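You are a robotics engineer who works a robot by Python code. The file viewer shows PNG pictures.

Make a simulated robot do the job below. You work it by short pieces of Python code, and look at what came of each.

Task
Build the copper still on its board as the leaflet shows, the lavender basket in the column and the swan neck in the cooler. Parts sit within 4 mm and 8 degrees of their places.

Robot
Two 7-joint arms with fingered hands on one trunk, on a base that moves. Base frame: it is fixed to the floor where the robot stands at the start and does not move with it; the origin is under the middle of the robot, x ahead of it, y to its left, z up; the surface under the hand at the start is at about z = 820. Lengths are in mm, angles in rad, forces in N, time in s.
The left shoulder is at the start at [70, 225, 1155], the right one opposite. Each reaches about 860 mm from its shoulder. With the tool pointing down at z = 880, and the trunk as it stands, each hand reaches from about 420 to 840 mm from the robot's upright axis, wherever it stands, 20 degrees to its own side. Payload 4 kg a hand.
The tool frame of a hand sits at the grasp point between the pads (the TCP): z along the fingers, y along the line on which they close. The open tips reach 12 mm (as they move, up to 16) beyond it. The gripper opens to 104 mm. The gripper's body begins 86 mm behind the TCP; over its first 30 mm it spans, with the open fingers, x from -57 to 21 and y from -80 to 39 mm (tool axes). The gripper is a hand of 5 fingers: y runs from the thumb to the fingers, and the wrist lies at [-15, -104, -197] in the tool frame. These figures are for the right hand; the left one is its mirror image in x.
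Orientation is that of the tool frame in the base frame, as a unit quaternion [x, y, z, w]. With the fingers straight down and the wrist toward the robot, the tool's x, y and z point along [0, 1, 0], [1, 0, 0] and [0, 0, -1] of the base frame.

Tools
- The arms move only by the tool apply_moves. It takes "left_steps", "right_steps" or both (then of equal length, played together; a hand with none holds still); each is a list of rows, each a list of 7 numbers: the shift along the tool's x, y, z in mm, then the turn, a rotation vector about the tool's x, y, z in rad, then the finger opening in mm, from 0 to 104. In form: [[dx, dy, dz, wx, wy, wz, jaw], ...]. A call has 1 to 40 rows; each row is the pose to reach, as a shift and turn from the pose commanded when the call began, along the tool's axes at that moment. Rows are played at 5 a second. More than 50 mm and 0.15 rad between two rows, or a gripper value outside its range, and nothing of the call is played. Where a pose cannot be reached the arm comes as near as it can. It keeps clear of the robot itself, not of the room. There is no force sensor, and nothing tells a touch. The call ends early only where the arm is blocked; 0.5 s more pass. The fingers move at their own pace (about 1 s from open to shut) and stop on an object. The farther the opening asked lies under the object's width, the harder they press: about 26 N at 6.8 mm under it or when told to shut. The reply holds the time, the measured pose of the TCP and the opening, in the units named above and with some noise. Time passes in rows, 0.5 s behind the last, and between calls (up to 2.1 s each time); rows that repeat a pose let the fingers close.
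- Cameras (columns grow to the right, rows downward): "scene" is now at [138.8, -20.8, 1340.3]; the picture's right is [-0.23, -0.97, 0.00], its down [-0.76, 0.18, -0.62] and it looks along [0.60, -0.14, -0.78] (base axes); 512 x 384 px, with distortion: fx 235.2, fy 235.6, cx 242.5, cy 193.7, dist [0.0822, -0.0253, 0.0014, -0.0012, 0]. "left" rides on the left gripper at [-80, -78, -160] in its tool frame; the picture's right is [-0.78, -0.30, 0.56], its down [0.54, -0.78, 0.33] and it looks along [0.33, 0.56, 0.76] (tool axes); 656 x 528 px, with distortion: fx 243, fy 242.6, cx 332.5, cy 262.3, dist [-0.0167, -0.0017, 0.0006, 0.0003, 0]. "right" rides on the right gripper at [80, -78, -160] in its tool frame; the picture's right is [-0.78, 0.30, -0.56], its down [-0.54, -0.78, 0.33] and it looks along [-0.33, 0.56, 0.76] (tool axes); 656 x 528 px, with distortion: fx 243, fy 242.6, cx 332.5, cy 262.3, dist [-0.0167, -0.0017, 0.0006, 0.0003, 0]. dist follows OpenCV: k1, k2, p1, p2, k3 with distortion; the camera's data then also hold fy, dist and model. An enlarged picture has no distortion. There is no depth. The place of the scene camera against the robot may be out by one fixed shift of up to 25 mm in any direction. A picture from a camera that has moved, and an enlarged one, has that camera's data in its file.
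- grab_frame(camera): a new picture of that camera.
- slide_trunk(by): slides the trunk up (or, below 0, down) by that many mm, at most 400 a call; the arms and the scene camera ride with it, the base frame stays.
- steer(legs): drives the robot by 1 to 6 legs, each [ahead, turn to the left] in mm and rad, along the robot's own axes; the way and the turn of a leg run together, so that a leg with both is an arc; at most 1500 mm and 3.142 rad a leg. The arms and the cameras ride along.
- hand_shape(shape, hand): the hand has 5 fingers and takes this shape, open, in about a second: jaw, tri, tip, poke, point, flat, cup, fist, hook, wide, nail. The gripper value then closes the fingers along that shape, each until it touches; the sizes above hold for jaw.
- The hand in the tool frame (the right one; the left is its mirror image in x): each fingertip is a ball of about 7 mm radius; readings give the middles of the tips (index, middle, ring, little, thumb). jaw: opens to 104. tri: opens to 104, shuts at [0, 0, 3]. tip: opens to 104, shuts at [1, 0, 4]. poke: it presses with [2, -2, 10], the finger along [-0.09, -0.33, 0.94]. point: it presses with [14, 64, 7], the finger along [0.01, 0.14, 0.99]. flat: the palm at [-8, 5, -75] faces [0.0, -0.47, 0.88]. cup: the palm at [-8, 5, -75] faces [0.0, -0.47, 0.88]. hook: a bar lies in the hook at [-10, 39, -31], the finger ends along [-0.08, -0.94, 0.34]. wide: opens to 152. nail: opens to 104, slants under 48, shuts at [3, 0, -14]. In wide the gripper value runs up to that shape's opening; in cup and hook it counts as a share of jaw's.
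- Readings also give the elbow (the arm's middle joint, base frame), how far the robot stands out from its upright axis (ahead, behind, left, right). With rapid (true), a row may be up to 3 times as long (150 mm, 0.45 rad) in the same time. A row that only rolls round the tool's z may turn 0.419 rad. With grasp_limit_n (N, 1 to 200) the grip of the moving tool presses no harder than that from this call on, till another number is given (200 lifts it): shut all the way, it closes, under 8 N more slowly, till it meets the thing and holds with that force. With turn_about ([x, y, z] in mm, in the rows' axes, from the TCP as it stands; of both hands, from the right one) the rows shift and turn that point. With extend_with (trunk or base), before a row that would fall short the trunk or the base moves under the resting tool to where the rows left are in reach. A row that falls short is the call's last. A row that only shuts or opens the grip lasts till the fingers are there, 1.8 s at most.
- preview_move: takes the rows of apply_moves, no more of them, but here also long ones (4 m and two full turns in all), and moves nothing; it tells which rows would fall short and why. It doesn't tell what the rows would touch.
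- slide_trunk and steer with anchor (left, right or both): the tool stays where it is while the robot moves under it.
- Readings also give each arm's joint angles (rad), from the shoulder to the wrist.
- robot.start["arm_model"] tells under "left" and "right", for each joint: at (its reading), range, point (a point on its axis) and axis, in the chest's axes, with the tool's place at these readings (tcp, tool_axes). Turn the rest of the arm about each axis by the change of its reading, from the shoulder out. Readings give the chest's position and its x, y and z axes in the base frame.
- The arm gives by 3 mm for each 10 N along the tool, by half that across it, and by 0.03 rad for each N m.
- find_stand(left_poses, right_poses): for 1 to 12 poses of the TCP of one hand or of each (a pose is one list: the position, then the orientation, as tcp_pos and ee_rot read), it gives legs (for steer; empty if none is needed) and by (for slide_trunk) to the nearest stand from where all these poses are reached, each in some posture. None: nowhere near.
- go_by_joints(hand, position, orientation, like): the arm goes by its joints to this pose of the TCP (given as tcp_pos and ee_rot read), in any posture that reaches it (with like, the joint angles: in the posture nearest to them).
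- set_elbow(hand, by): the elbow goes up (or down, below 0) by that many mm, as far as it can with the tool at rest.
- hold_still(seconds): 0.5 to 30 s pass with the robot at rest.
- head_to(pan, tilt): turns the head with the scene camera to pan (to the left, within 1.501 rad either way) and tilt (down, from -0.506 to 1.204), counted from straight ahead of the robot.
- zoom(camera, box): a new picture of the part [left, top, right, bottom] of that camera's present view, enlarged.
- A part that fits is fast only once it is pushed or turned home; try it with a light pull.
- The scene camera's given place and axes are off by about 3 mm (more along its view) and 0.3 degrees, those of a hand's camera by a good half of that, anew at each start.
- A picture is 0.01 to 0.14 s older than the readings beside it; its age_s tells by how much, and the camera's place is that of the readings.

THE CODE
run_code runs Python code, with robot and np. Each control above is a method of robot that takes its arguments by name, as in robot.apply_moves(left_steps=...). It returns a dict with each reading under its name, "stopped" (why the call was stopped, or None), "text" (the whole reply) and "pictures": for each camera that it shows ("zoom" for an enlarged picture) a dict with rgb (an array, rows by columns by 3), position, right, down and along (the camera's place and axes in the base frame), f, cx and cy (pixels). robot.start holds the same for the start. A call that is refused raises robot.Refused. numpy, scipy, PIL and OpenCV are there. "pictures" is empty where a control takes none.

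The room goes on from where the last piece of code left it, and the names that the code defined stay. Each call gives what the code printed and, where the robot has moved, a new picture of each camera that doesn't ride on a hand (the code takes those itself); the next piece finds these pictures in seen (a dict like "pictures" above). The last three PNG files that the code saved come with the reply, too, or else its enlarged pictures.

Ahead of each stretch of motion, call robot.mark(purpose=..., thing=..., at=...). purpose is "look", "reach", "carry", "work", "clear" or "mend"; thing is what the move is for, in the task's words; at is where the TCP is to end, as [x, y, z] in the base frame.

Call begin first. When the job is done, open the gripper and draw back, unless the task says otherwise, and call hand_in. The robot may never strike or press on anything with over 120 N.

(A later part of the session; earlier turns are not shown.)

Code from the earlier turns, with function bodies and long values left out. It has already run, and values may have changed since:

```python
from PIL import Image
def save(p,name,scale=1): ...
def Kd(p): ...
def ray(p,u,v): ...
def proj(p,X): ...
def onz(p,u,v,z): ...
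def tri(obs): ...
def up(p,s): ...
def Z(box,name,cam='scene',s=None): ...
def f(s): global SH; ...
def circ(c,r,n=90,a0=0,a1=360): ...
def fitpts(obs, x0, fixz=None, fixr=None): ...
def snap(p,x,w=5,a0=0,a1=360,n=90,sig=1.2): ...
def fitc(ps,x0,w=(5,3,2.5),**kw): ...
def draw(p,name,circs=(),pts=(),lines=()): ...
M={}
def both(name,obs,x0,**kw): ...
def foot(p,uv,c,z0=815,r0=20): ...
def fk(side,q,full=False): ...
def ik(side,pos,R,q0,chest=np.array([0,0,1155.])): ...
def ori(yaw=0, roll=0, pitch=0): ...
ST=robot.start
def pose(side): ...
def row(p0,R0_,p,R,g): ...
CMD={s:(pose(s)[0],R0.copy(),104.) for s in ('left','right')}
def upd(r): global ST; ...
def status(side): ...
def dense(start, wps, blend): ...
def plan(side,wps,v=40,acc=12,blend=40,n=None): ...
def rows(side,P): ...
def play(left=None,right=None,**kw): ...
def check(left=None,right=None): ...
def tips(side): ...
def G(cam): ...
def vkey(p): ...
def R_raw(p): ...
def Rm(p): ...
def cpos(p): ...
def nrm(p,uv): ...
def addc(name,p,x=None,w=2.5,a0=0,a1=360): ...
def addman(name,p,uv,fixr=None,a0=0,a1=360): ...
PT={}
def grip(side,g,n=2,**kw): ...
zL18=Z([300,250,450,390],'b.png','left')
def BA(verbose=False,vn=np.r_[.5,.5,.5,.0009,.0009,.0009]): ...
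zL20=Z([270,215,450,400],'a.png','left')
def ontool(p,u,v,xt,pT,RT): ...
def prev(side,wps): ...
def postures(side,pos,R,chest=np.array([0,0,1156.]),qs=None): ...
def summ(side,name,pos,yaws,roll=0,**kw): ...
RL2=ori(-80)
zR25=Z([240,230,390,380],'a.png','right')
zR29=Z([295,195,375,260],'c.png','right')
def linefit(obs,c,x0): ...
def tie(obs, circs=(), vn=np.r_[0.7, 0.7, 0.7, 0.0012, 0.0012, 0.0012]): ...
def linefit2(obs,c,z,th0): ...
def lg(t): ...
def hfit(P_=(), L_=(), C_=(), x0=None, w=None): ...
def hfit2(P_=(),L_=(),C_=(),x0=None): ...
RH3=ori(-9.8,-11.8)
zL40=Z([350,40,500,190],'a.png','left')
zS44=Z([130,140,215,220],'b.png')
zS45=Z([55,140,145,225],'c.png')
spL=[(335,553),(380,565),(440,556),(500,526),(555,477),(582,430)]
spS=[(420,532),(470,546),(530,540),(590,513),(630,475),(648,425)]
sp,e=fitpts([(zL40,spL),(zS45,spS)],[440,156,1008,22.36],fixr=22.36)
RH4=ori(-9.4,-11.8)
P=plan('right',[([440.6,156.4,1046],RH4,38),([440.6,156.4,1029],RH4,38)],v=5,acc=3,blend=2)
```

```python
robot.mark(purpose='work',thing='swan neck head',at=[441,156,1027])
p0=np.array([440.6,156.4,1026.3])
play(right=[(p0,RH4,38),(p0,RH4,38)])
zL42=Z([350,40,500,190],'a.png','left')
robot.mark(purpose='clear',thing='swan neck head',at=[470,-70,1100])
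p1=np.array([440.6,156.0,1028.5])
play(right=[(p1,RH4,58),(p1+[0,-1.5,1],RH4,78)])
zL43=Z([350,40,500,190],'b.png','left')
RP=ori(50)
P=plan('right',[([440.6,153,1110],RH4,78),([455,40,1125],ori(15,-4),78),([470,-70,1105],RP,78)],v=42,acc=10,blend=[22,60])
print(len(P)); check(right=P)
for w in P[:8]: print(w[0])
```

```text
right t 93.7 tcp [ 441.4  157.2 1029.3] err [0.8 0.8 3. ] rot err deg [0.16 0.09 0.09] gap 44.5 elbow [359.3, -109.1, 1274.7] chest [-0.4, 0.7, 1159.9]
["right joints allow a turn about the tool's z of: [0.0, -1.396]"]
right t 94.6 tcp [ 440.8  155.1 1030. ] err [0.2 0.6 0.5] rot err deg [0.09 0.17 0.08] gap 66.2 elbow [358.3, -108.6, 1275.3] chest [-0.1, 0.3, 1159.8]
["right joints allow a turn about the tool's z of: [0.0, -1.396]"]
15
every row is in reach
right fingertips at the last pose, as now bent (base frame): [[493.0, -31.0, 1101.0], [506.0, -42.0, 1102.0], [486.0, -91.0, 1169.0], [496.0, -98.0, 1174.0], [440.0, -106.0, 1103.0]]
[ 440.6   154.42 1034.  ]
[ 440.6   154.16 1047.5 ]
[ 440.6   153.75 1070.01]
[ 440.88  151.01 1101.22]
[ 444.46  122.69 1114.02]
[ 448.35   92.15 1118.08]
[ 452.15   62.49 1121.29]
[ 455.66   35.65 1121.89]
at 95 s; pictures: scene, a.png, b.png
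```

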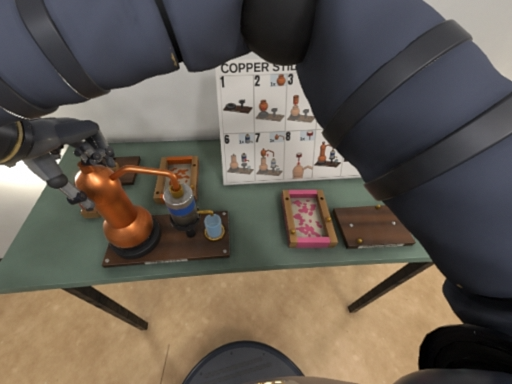

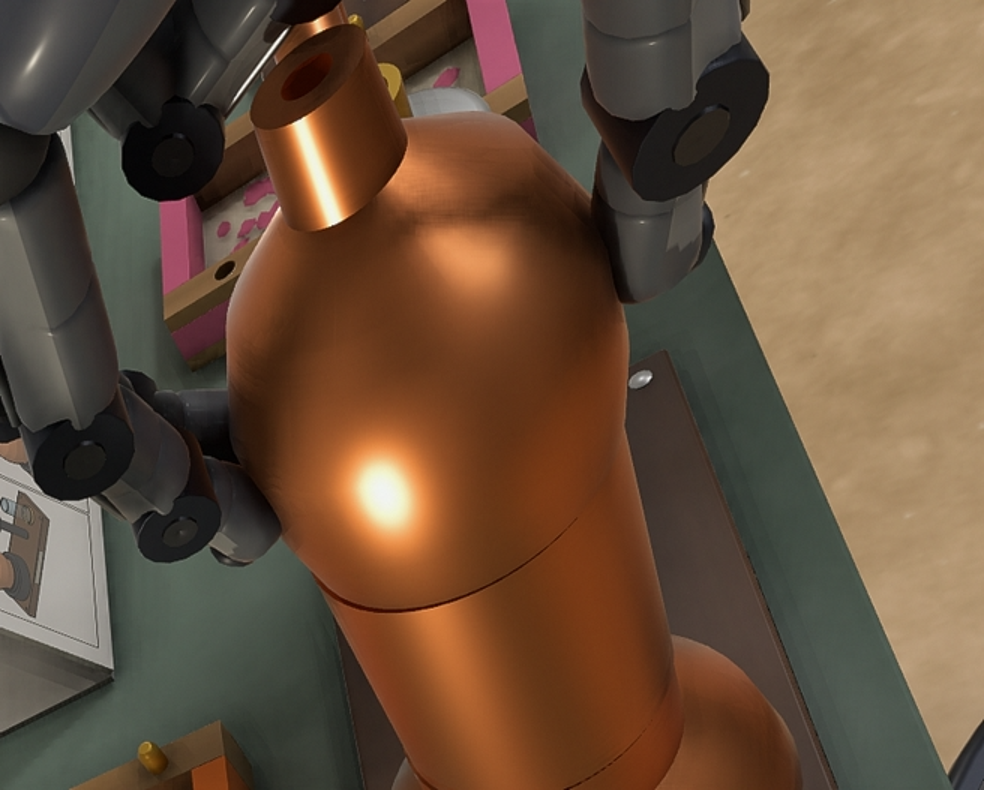

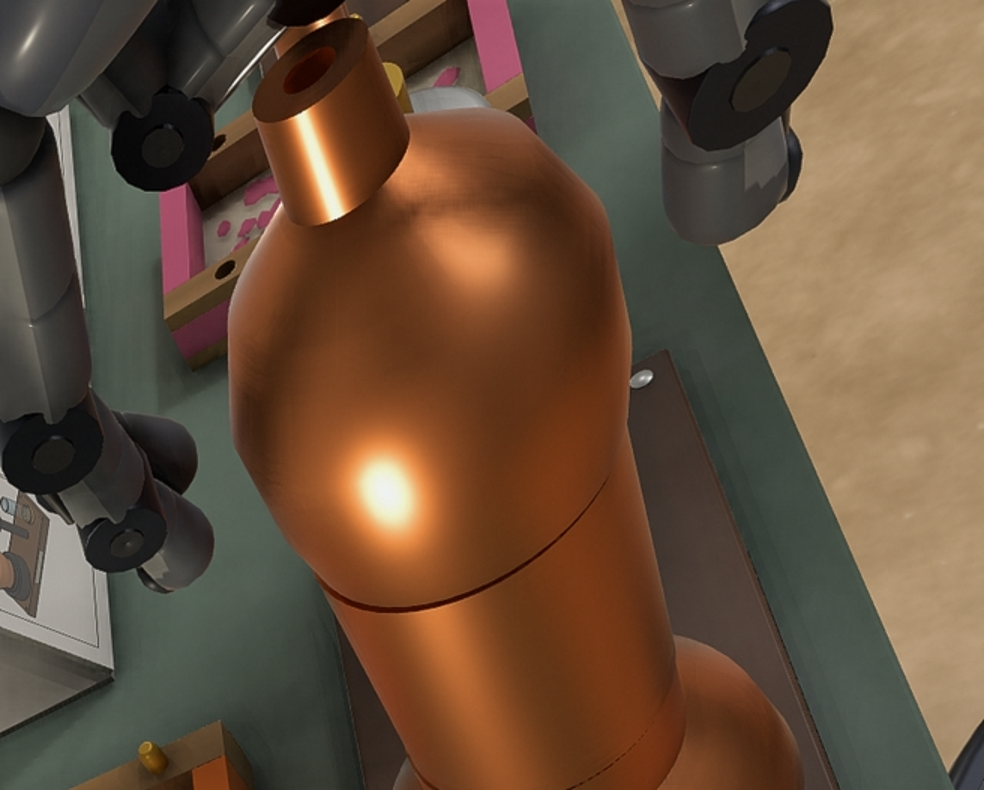

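```python
play(right=P)
pr=G('right'); save(pr,'a.png',1.5); zL44=Z([350,40,500,190],'b.png','left'); zS47=Z([50,130,250,280],'c.png')
```

```text
right t 98.2 tcp [ 470.3  -67.6 1106.5] err [0.3 2.4 1.5] rot err deg [0.04 0.11 0.01] gap 80.7 elbow [314.4, -438.2, 1219.4] chest [0.0, 0.2, 1160.0]
["right joints allow a turn about the tool's z of: [6.283, -0.175]"]
at 98 s; pictures: scene, a.png, b.png, c.png
```

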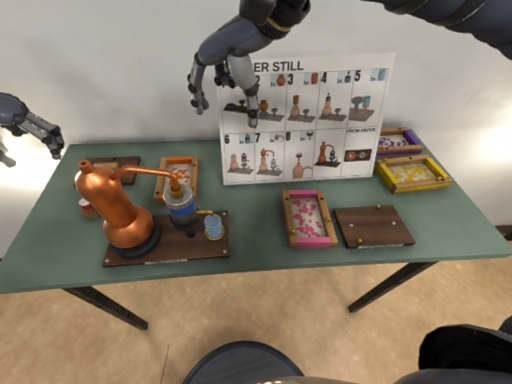

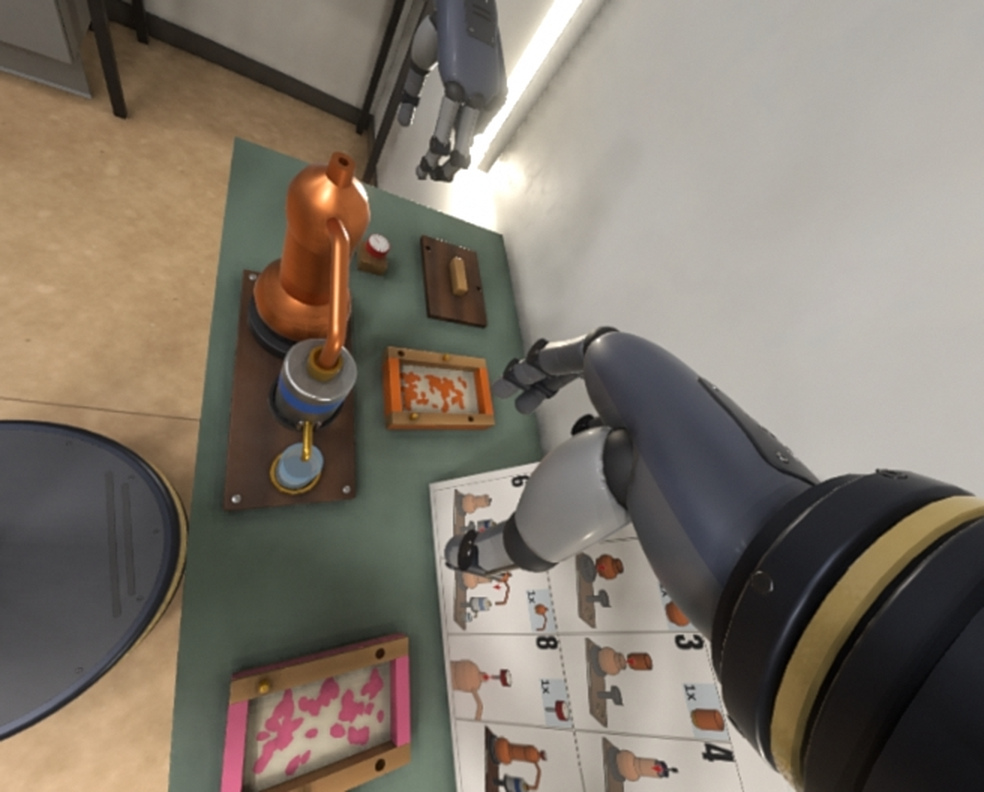

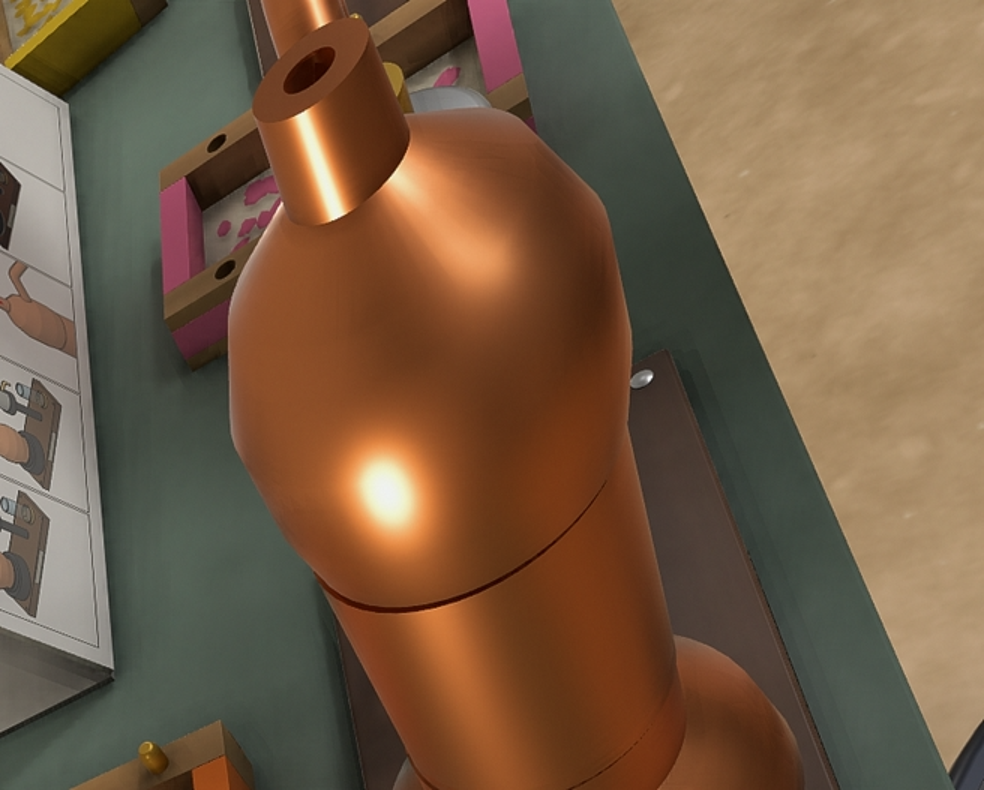

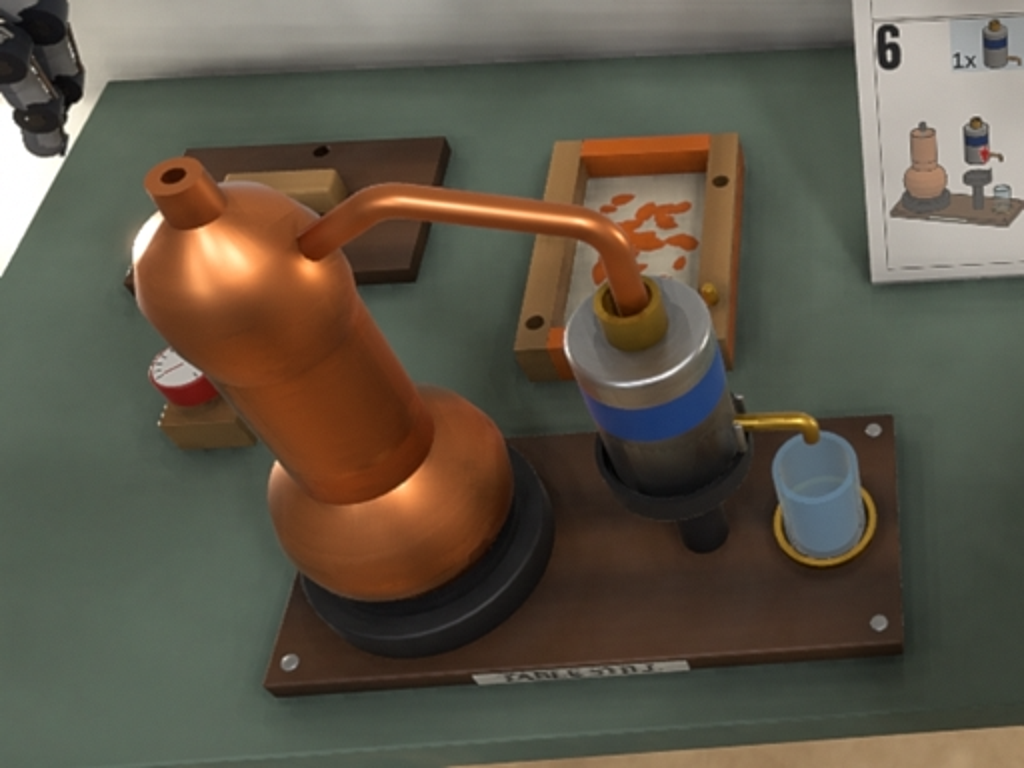

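```python
zR51=Z([175,75,290,200],'a.png','right'); zS48=Z([60,140,125,200],'b.png'); zL45=Z([360,275,440,345],'c.png','left')
tie([(zS47,'sFR',873,429.5),(zS47,'sNR',879,622.5),(zS47,'sNL',289.5,662),(zS47,'holeN',534,322),(zS47,'holeF',721,181.5),(zS47,'lid2',321,151.5)])
# needle directions
for p,c_,t_ in ((zL18,(779.5,123),(767,174)),(zL20,(707,163),(695,208)),(zR25,(85,46),(57,39))):
    d=onz(p,*t_,PT['dial'][2])-onz(p,*c_,PT['dial'][2]); print('needle az',np.degrees(np.arctan2(d[1],d[0])))
# leaflet plane
A=PT['leafL'];B=PT['leafR'];C=PT['leafTL']; n=np.cross(B-A,C-A);n/=np.linalg.norm(n); e1=(B-A)/np.linalg.norm(B-A); e2=np.cross(n,e1); e2*=np.sign(e2[2])
def onl(p,u,v): r=ray(p,u,v);o=cpos(p);X=o+r*((A-o)@n)/(r@n); return np.array([(X-A)@e1,(X-A)@e2])
d=onl(zR29,395,427)-onl(zR29,423,428); a=np.degrees(np.arctan2(d[1],d[0])); print('leaflet needle',a,'-> base az',(a-99.1)%360)
print(PT['dial'])
```

```text
tie scene [-0.18 -0.03  0.11] [ 0.   -0.01 -0.02] max res 0.6
needle az 117.96915167352522
needle az 117.7428232941093
needle az 121.87632035637021
leaflet needle -144.03926379508204 -> base az 116.86073620491797
[550.2  266.78 867.46]
at 98 s; pictures: a.png, b.png, c.png
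```

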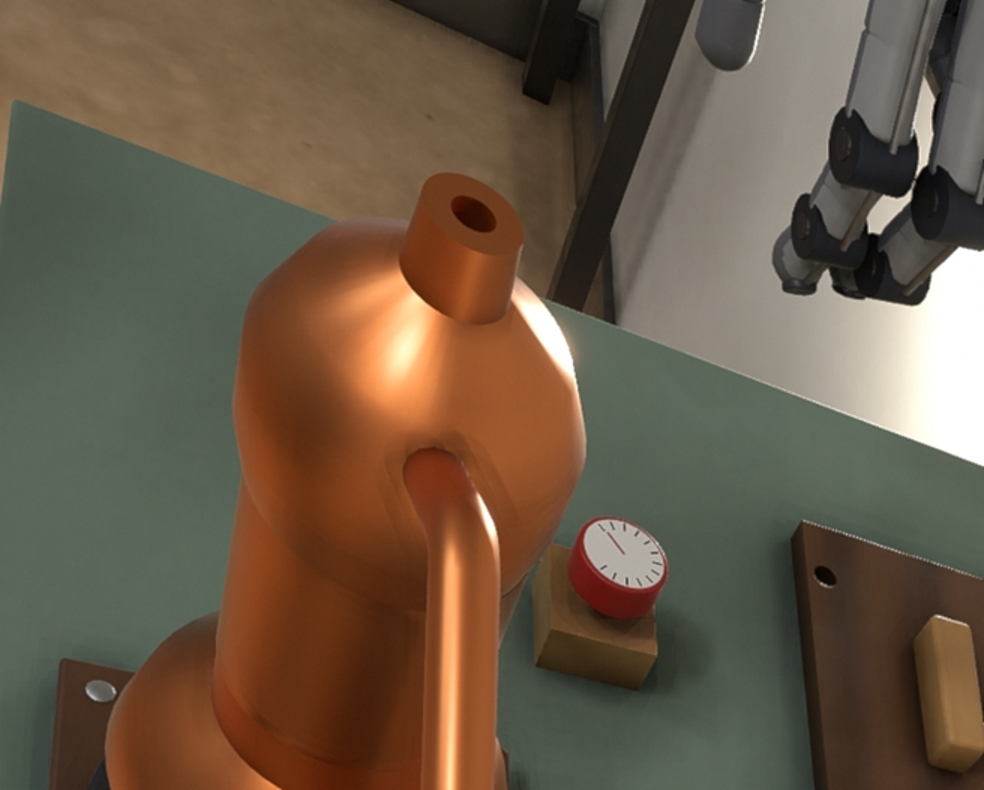

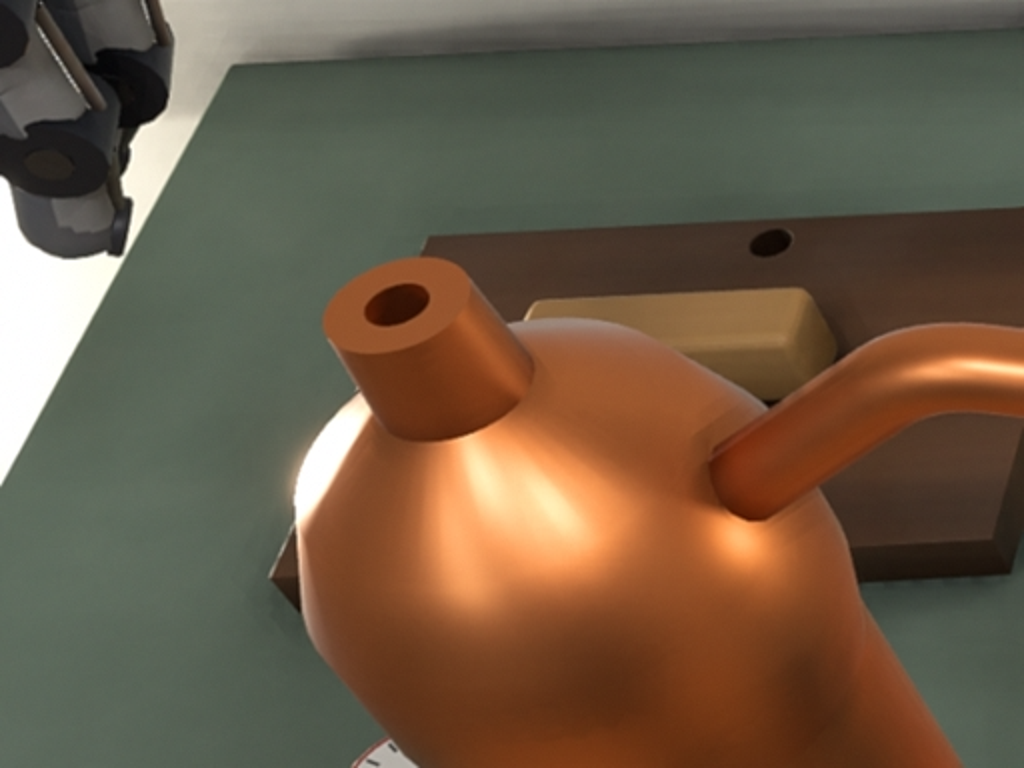

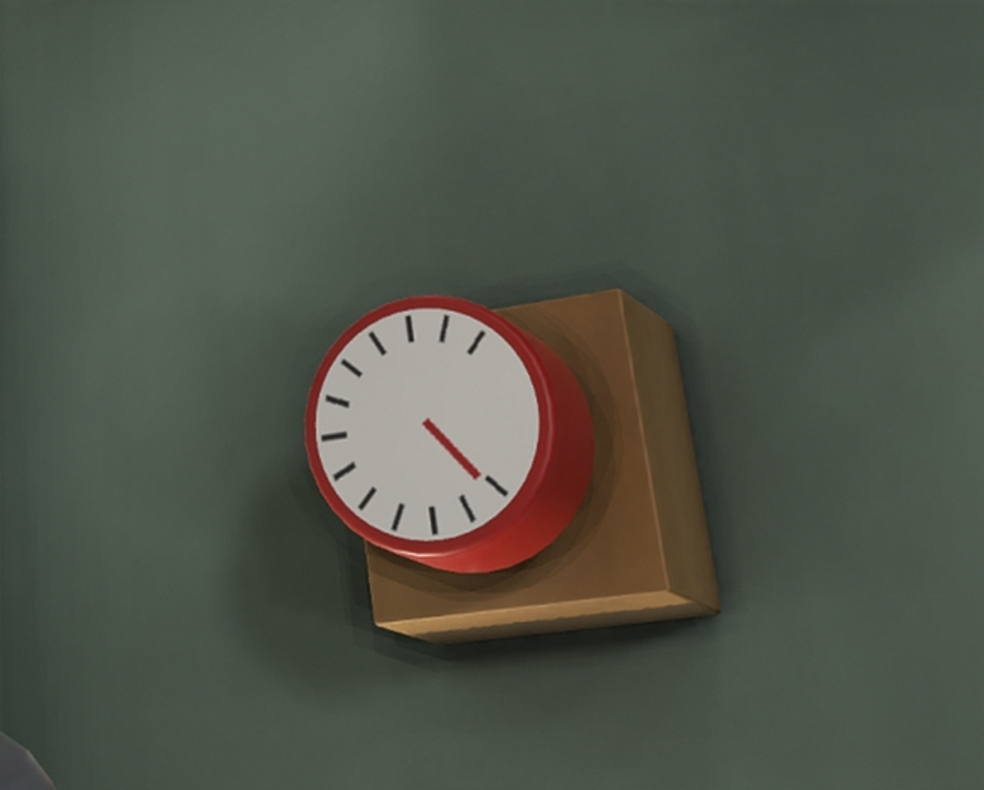

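```python
tie([(zR51,'sNL',100.5,691),(zR51,'lidhole',825,576.5),(zR51,'dial',624,554.5)])
tie([(zL44,'sNR',641.5,379),(zL44,'pk1',225.5,269),(zL45,'dial',426,421)])
HOLE,e=tri([(zR51,474,214),(zS48,397,304),(zL44,309.5,70)]); print('hole',HOLE,e)
print('dial low',fitpts([(zL45,[(420,562),(475,573),(530,558),(580,500),(594,440),(575,378)]),(zR51,[(570,570),(585,603),(620,618),(648,610)])],[550,267,853,15]))
print('dial face',fitpts([(zL45,[(316,425),(430,308),(539,420),(428,540)]),(zR51,[(582,543),(612,519),(665,566),(637,588)])],[550,267,867,13.5]))
robot.mark(purpose='reach',thing='thermometer',at=[550,267,864])
P=plan('left',[([550.3,267.5,930],RL2,50),([550.3,267.5,888],RL2,48)],v=35,acc=12,blend=30)
check(left=P); play(left=P)
zL46=Z([310,260,430,380],'a.png','left'); zR52=Z([215,120,300,200],'b.png','right')
```

```text
tie right [0.41 0.19 0.25] [-0.01 -0.04 -0.03] max res 0.3
tie left [-0.98 -0.85 -0.75] [-0.01 -0.05 -0.02] max res 0.5
hole [ 439.16  154.66 1072.77] [0.19618748369740197, 0.02582804094415379, 0.21236217891733072]
dial low (array([550.5 , 267.24, 852.5 ,  14.54]), 0.15079959720029468)
dial face (array([550.37, 267.03, 867.56,  13.29]), 0.13831590906759228)
every row is in reach
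left fingertips at the last pose, as now bent (base frame): [[547.0, 232.0, 884.0], [565.0, 235.0, 884.0], [573.0, 279.0, 943.0], [584.0, 282.0, 950.0], [544.0, 303.0, 885.0]]
left t 99.9 tcp [548.1 268.1 888.7] err [-2.2  0.6  0.7] rot err deg [0.23 0.02 0.21] gap 47.7 elbow [255.5, 451.4, 1003.9] chest [0.0, 0.3, 1160.0]
["left joints allow a turn about the tool's z of: [2.094, -2.269]"]
at 100 s; pictures: scene, a.png, b.png
```

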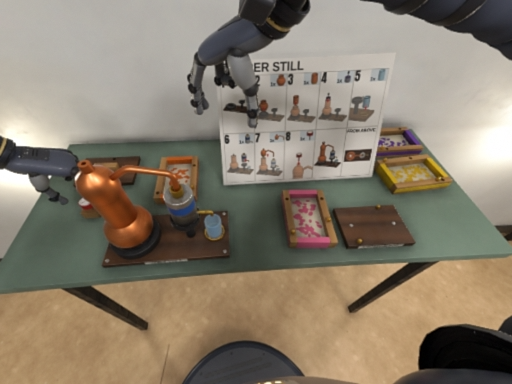

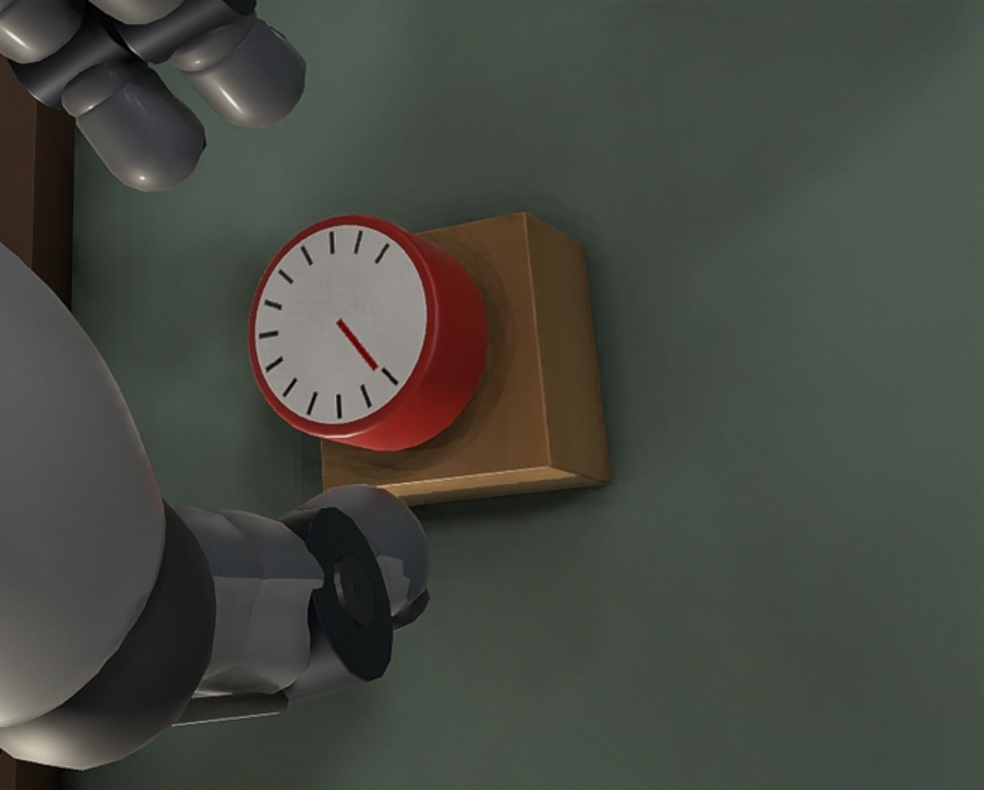

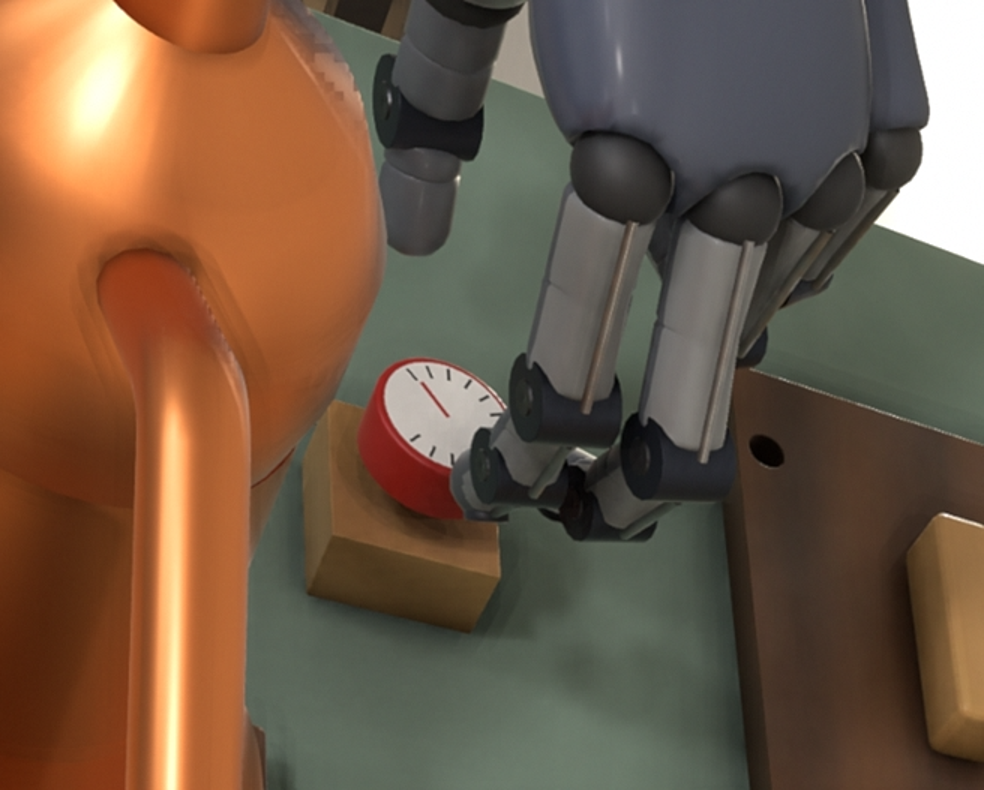

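```python
pT,RT=pose('left'); X=onz(zL46,340,321,867.5); print(X,RT.T@(X-pT),ST['left_fingertips'])
d=X-pT; d[2]=0
tgt=CMD['left'][0]+d*0.9; tgt[2]=863
print(tgt)
P=plan('left',[(np.r_[tgt[:2],880],RL2,46),(tgt,RL2,46)],v=12,acc=8,blend=5)
play(left=P)
zL47=Z([310,260,430,380],'a.png','left')
pT,RT=pose('left'); x,e=fitc([zL47],[550.3,267,867.5,13.3],w=(14,6,3),fixz=867.5); print(x,e,RT.T@(x[:3]-pT)); draw(zL47,'a.png',[x],pts=tips('left'))
```

```text
[550.63 267.86 867.5 ] [ 2.44  0.77 21.2 ] [[-9.0, 31.1, 3.9], [9.4, 31.7, 3.9], [24.6, -6.6, -54.7], [35.9, -8.1, -60.5], [0.8, -32.2, 2.5]]
[552.58 267.29 863.  ]
left t 101.2 tcp [551.8 266.8 862.4] err [-0.78 -0.49 -0.6 ] rot err deg [0.23 0.02 0.21] gap 46.1 elbow [251.9, 446.4, 998.3] chest [0.2, -1.0, 1159.9]
["left joints allow a turn about the tool's z of: [2.094, -3.665]"]
[551.3  267.04 867.5   13.13] 0.027008857062837954 [-0.45 -0.34 -5.1 ]
at 101 s; pictures: scene, a.png
```

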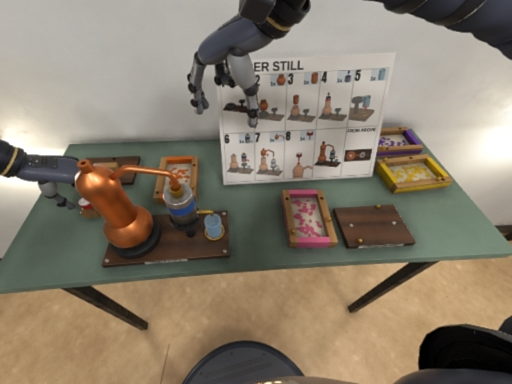

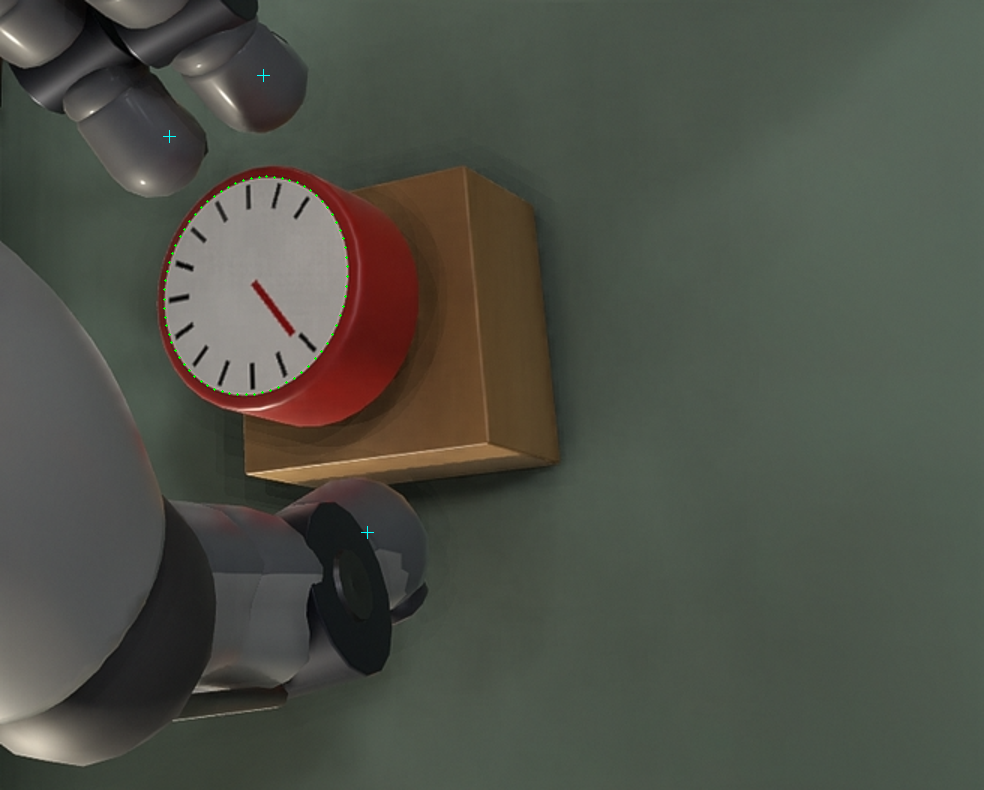

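```python
pg=CMD['left'][0]+[-.4,0.3,1]
play(left=[(pg,RL2,38),(pg,RL2,14)],grasp_limit_n=14); print(ST['left_fingertips'])
zL48=Z([310,260,430,380],'a.png','left'); zR53=Z([215,120,300,200],'b.png','right')
pT,RT=pose('left'); x,e=fitc([zL48],[551,267,867.5,13.2],w=(14,6,3),fixz=867.5); print(x,e,RT.T@(x[:3]-pT))
```

```text
left t 102.7 tcp [552.2 267.1 862.8] err [ 0.02 -0.49 -1.2 ] rot err deg [0.23 0.02 0.21] gap 23.5 elbow [251.9, 446.4, 998.3] chest [0.2, -1.0, 1160.0]
["left joints allow a turn about the tool's z of: [2.094, -2.269]"]
[[-9.2, 19.4, 3.3], [8.0, 17.1, 3.3], [25.3, -7.3, -60.5], [36.7, -8.6, -67.2], [0.1, -19.2, 3.6]]
[551.3  267.54 867.5   13.27] 0.06633122271416703 [-0.81 -0.62 -4.7 ]
at 103 s; pictures: scene, a.png, b.png
```

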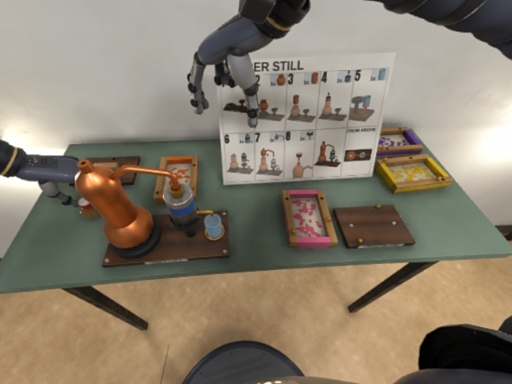

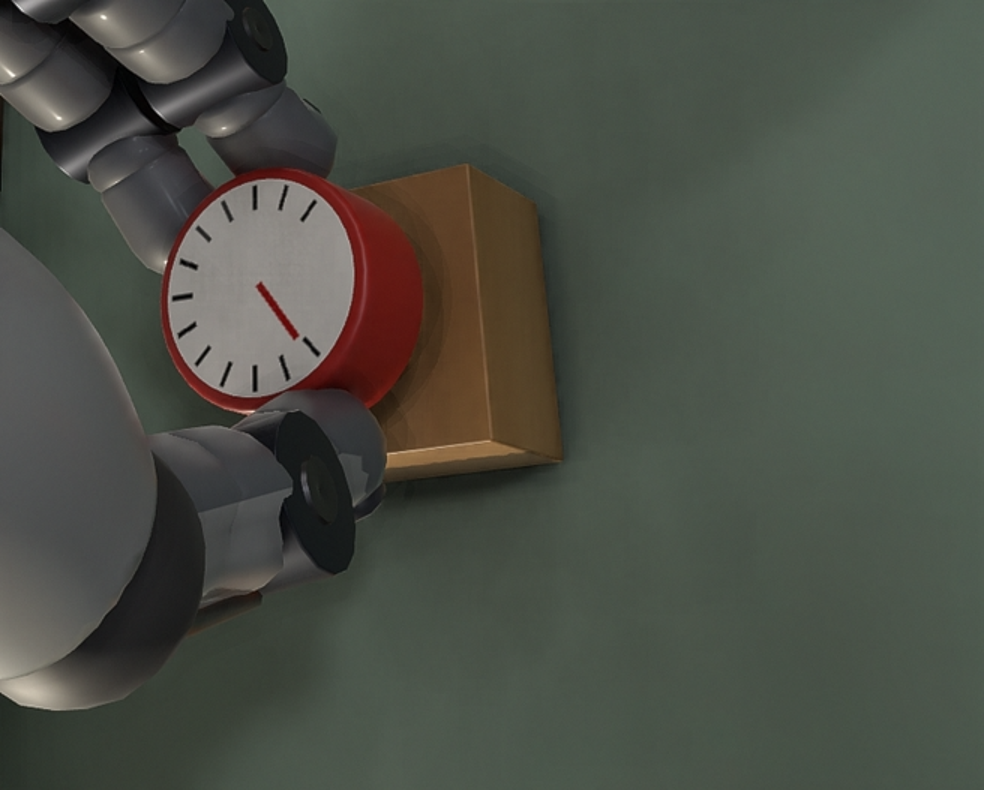

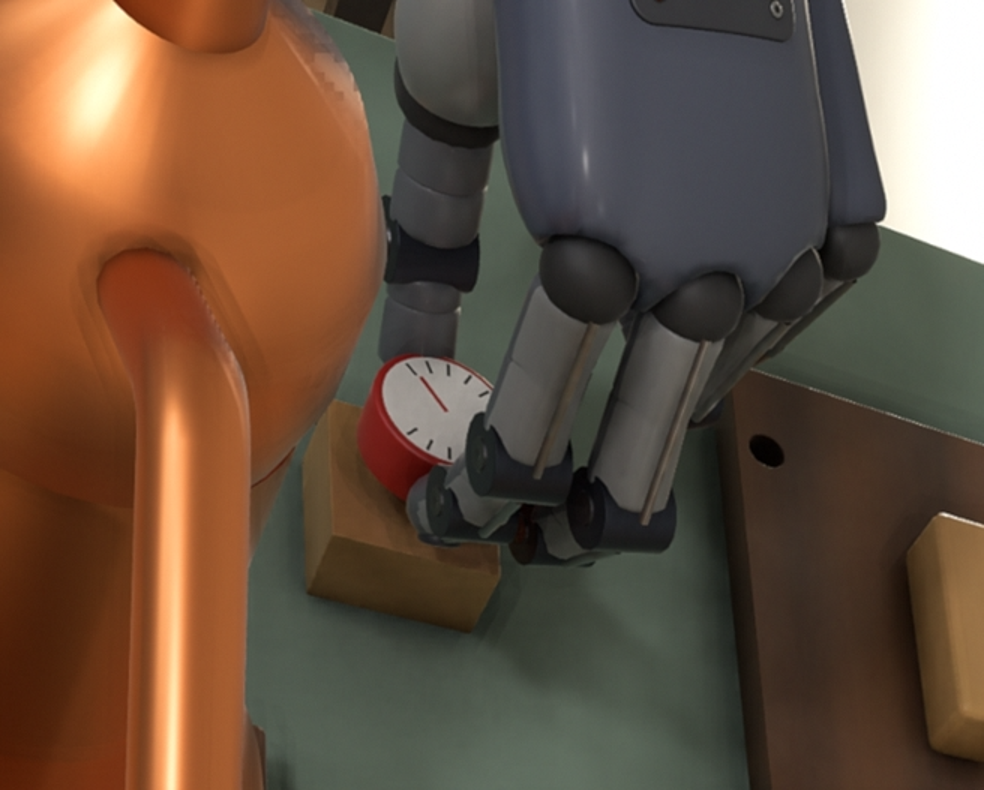

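```python
robot.mark(purpose='carry',thing='thermometer',at=[440,154,1083])
P=plan('left',[(pg+[0,0,42],RL2,14)],v=10,acc=4)
play(left=P); print(ST['left_fingertips'])
zL49=Z([310,260,430,380],'a.png','left'); zR54=Z([215,120,300,200],'b.png','right')
```

```text
left t 104.5 tcp [551.4 267.9 905.9] err [-0.78  0.31 -0.1 ] rot err deg [ 0.12 -0.1   0.21] gap 22.7 elbow [258.4, 452.4, 1006.9] chest [0.2, -0.9, 1160.0]
["left joints allow a turn about the tool's z of: [2.094, -3.665]"]
[[-9.2, 19.4, 3.3], [8.0, 17.1, 3.3], [24.7, -5.4, -64.8], [36.5, -5.8, -70.3], [0.1, -19.2, 3.6]]
at 105 s; pictures: scene, a.png, b.png
```

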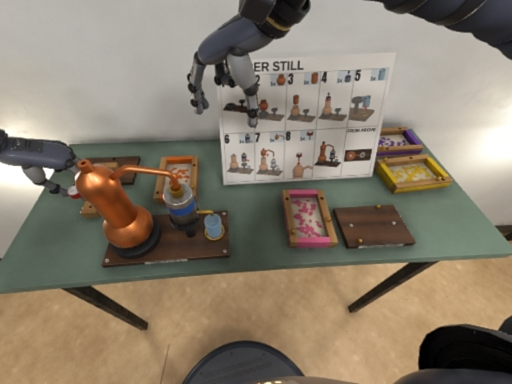

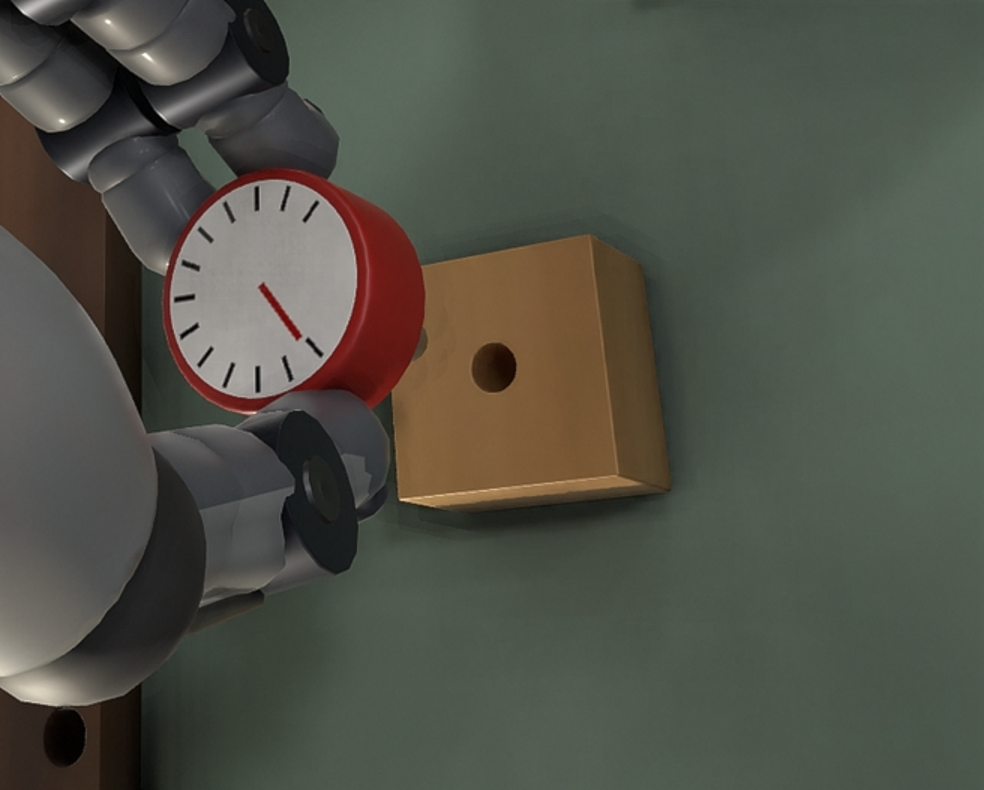

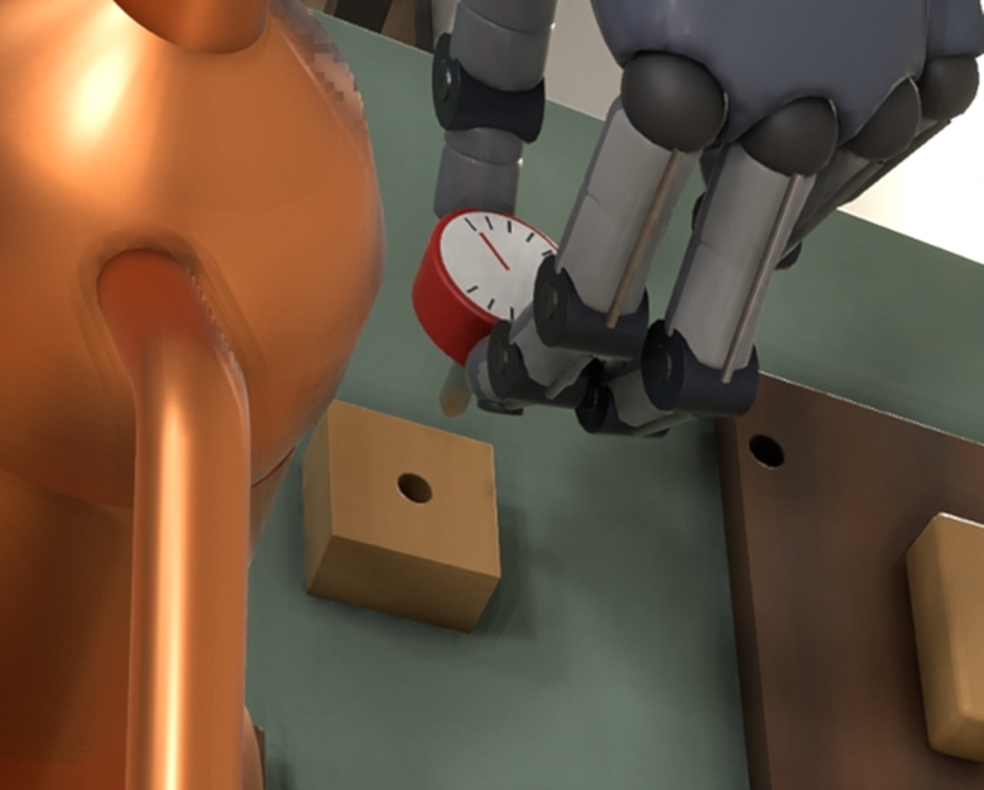

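```python
pT,RT=pose('left'); X,e=tri([(zL49,413,340),(zR54,455,402)]); print('tip',X,e,RT.T@(X-pT))
P=plan('left',[([548,264,1138],RL2,14),([440.5,155,1138],RL2,14),([440.5,155,1121],RL2,14)],v=42,acc=10,blend=[80,12])
print(len(P)); check(left=P); play(left=P)
zL50=Z([320,270,420,360],'a.png','left'); zR55=Z([195,45,285,135],'b.png','right'); zS49=Z([40,110,120,190],'c.png')
```

```text
tip [551.32 267.98 870.13] [0.8948185232385487, 0.8948185232385124] [-0.14 -0.03 35.77]
13
every row is in reach
left fingertips at the last pose, as now bent (base frame): [[435.0, 135.0, 1118.0], [451.0, 140.0, 1119.0], [464.0, 165.0, 1187.0], [476.0, 168.0, 1192.0], [437.0, 174.0, 1119.0]]
left t 107.5 tcp [ 440.2  157.5 1121.7] err [-0.3  2.5  0.7] rot err deg [ 0.24 -0.09  0.21] gap 21.6 elbow [304.3, 451.1, 1111.6] chest [-0.3, 0.4, 1162.0]
["left joints allow a turn about the tool's z of: [2.443, -3.665]"]
at 107 s; pictures: scene, a.png, b.png, c.png
```

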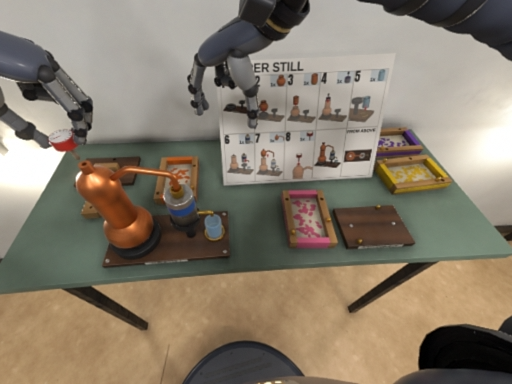

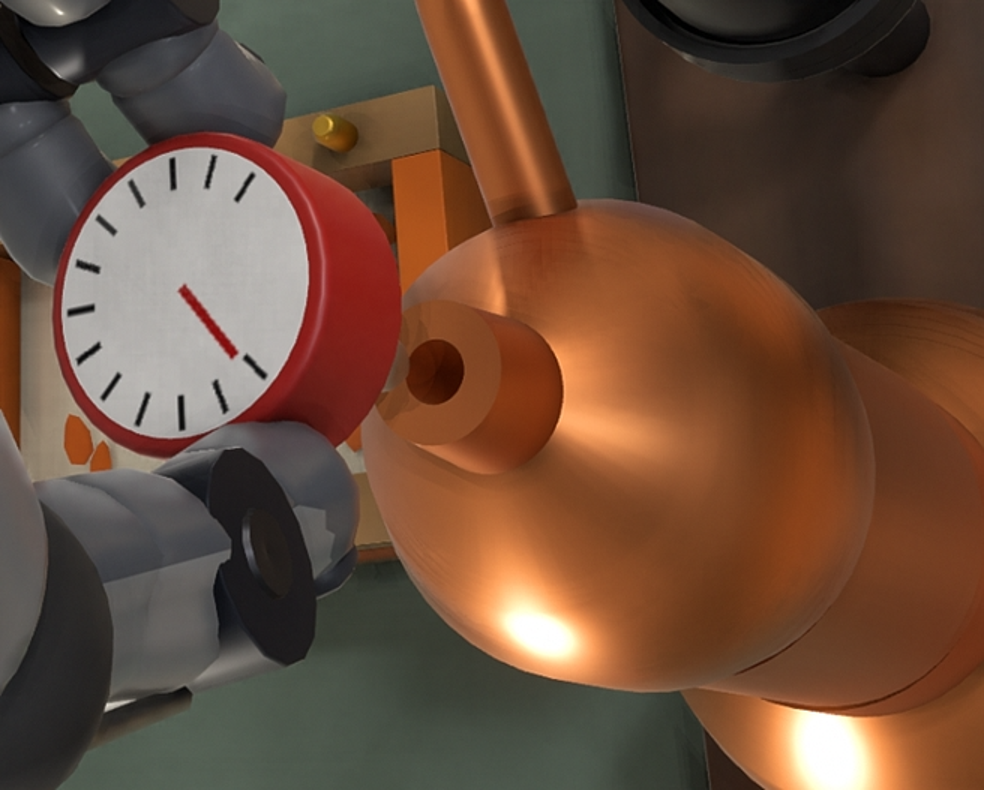

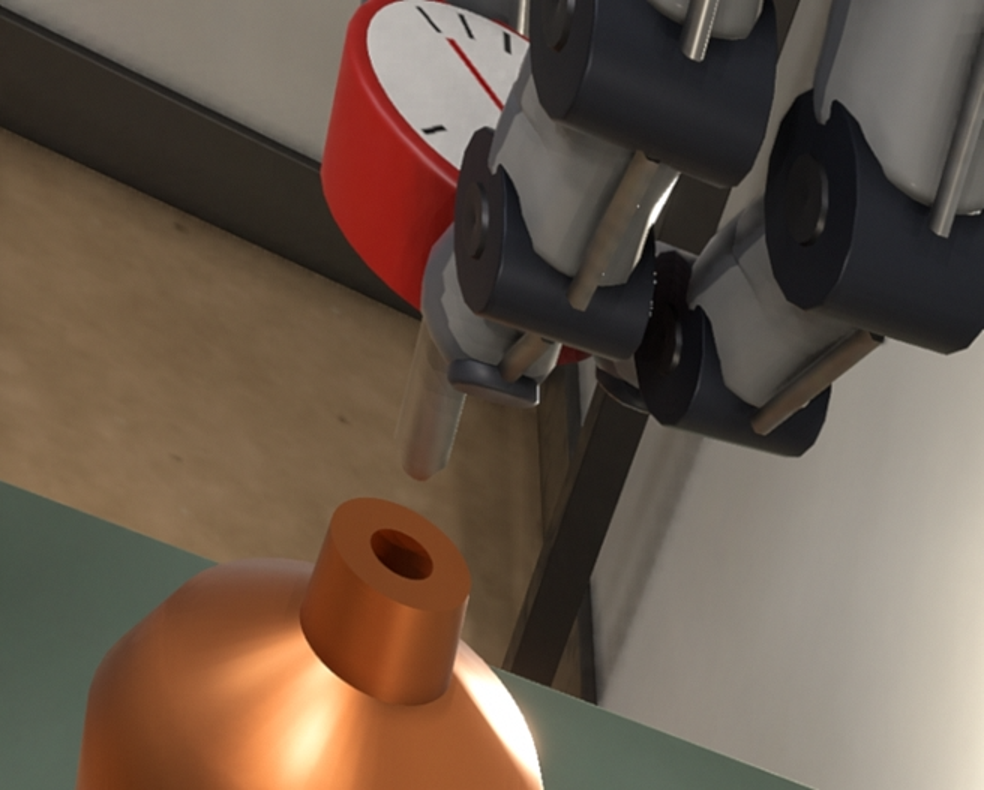

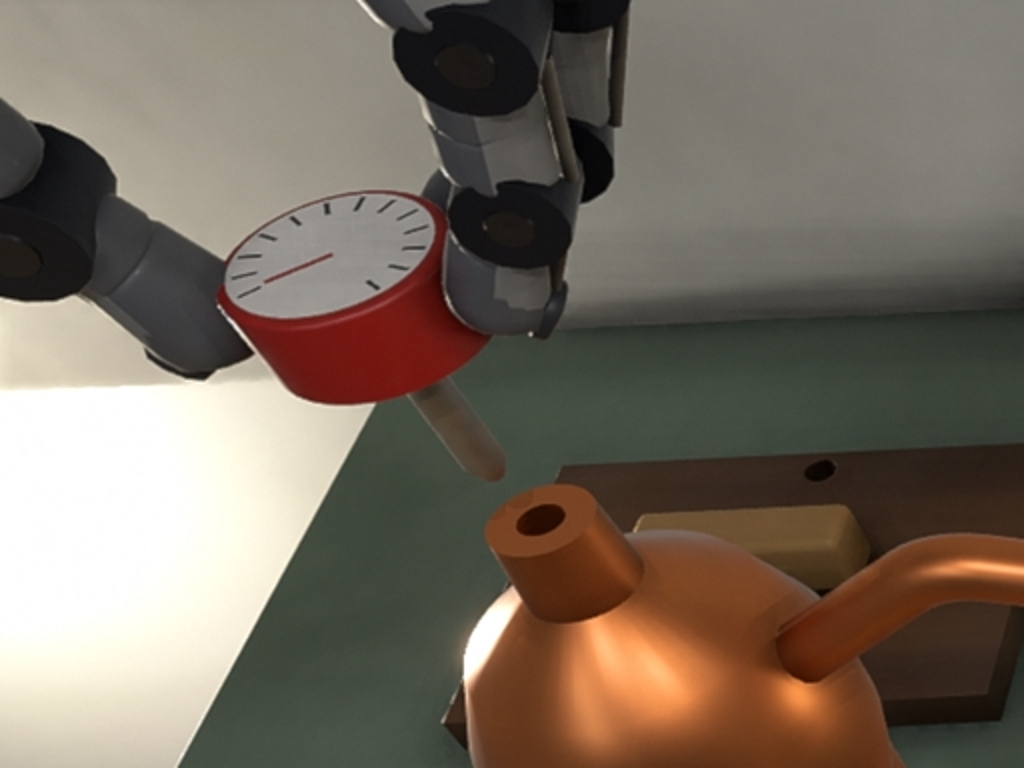

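```python
H,e=tri([(zR55,401.5,554),(zS49,540.5,519.5),(zL50,435.5,371.5)]); print('hole',H,e)
# tie all three views exactly to the hole
def rel(p,uv,uvH): 
    return ray(p,*uv), H-ray(p,*uvH)*np.linalg.norm(H-cpos(p))
def tri2(o):
    A=np.zeros((3,3));b=np.zeros(3)
    for r,c in o: Mx=np.eye(3)-np.outer(r,r);A+=Mx;b+=Mx@c
    X=np.linalg.solve(A,b); return X,[round(float(np.linalg.norm(np.cross(X-c,r))),2) for r,c in o]
hR,hS,hL=(401.5,554),(540.5,519.5),(435.5,371.5)
T,e=tri2([rel(zR55,(421.5,468),hR),rel(zS49,(492,469),hS)]); print('tip',T-H,e)
D,e=tri2([rel(zL50,(183,288),hL),rel(zS49,(332,255),hS)]); print('dial',D-H,e)
print('tip by L',(lambda r,c:c+r*(T[2]-c[2])/r[2])(*rel(zL50,(390,364),hL))-H)
im=Image.fromarray(zR55['rgb'][300:620,320:520]).resize((800,1280),Image.BICUBIC); im=np.array(im,float); Image.fromarray(np.clip((im-50)*2.2,0,255).astype(np.uint8)).save('a.png')
```

```text
hole [ 439.18  154.97 1072.17] [0.7094132795656156, 0.4186941533408123, 0.41581211012660196]
tip [ 0.26  1.72 10.83] [0.08, 0.08]
dial [-0.64  1.85 52.29] [0.1, 0.1]
tip by L [ 0.16  1.09 10.83]
at 107 s; pictures: a.png
```

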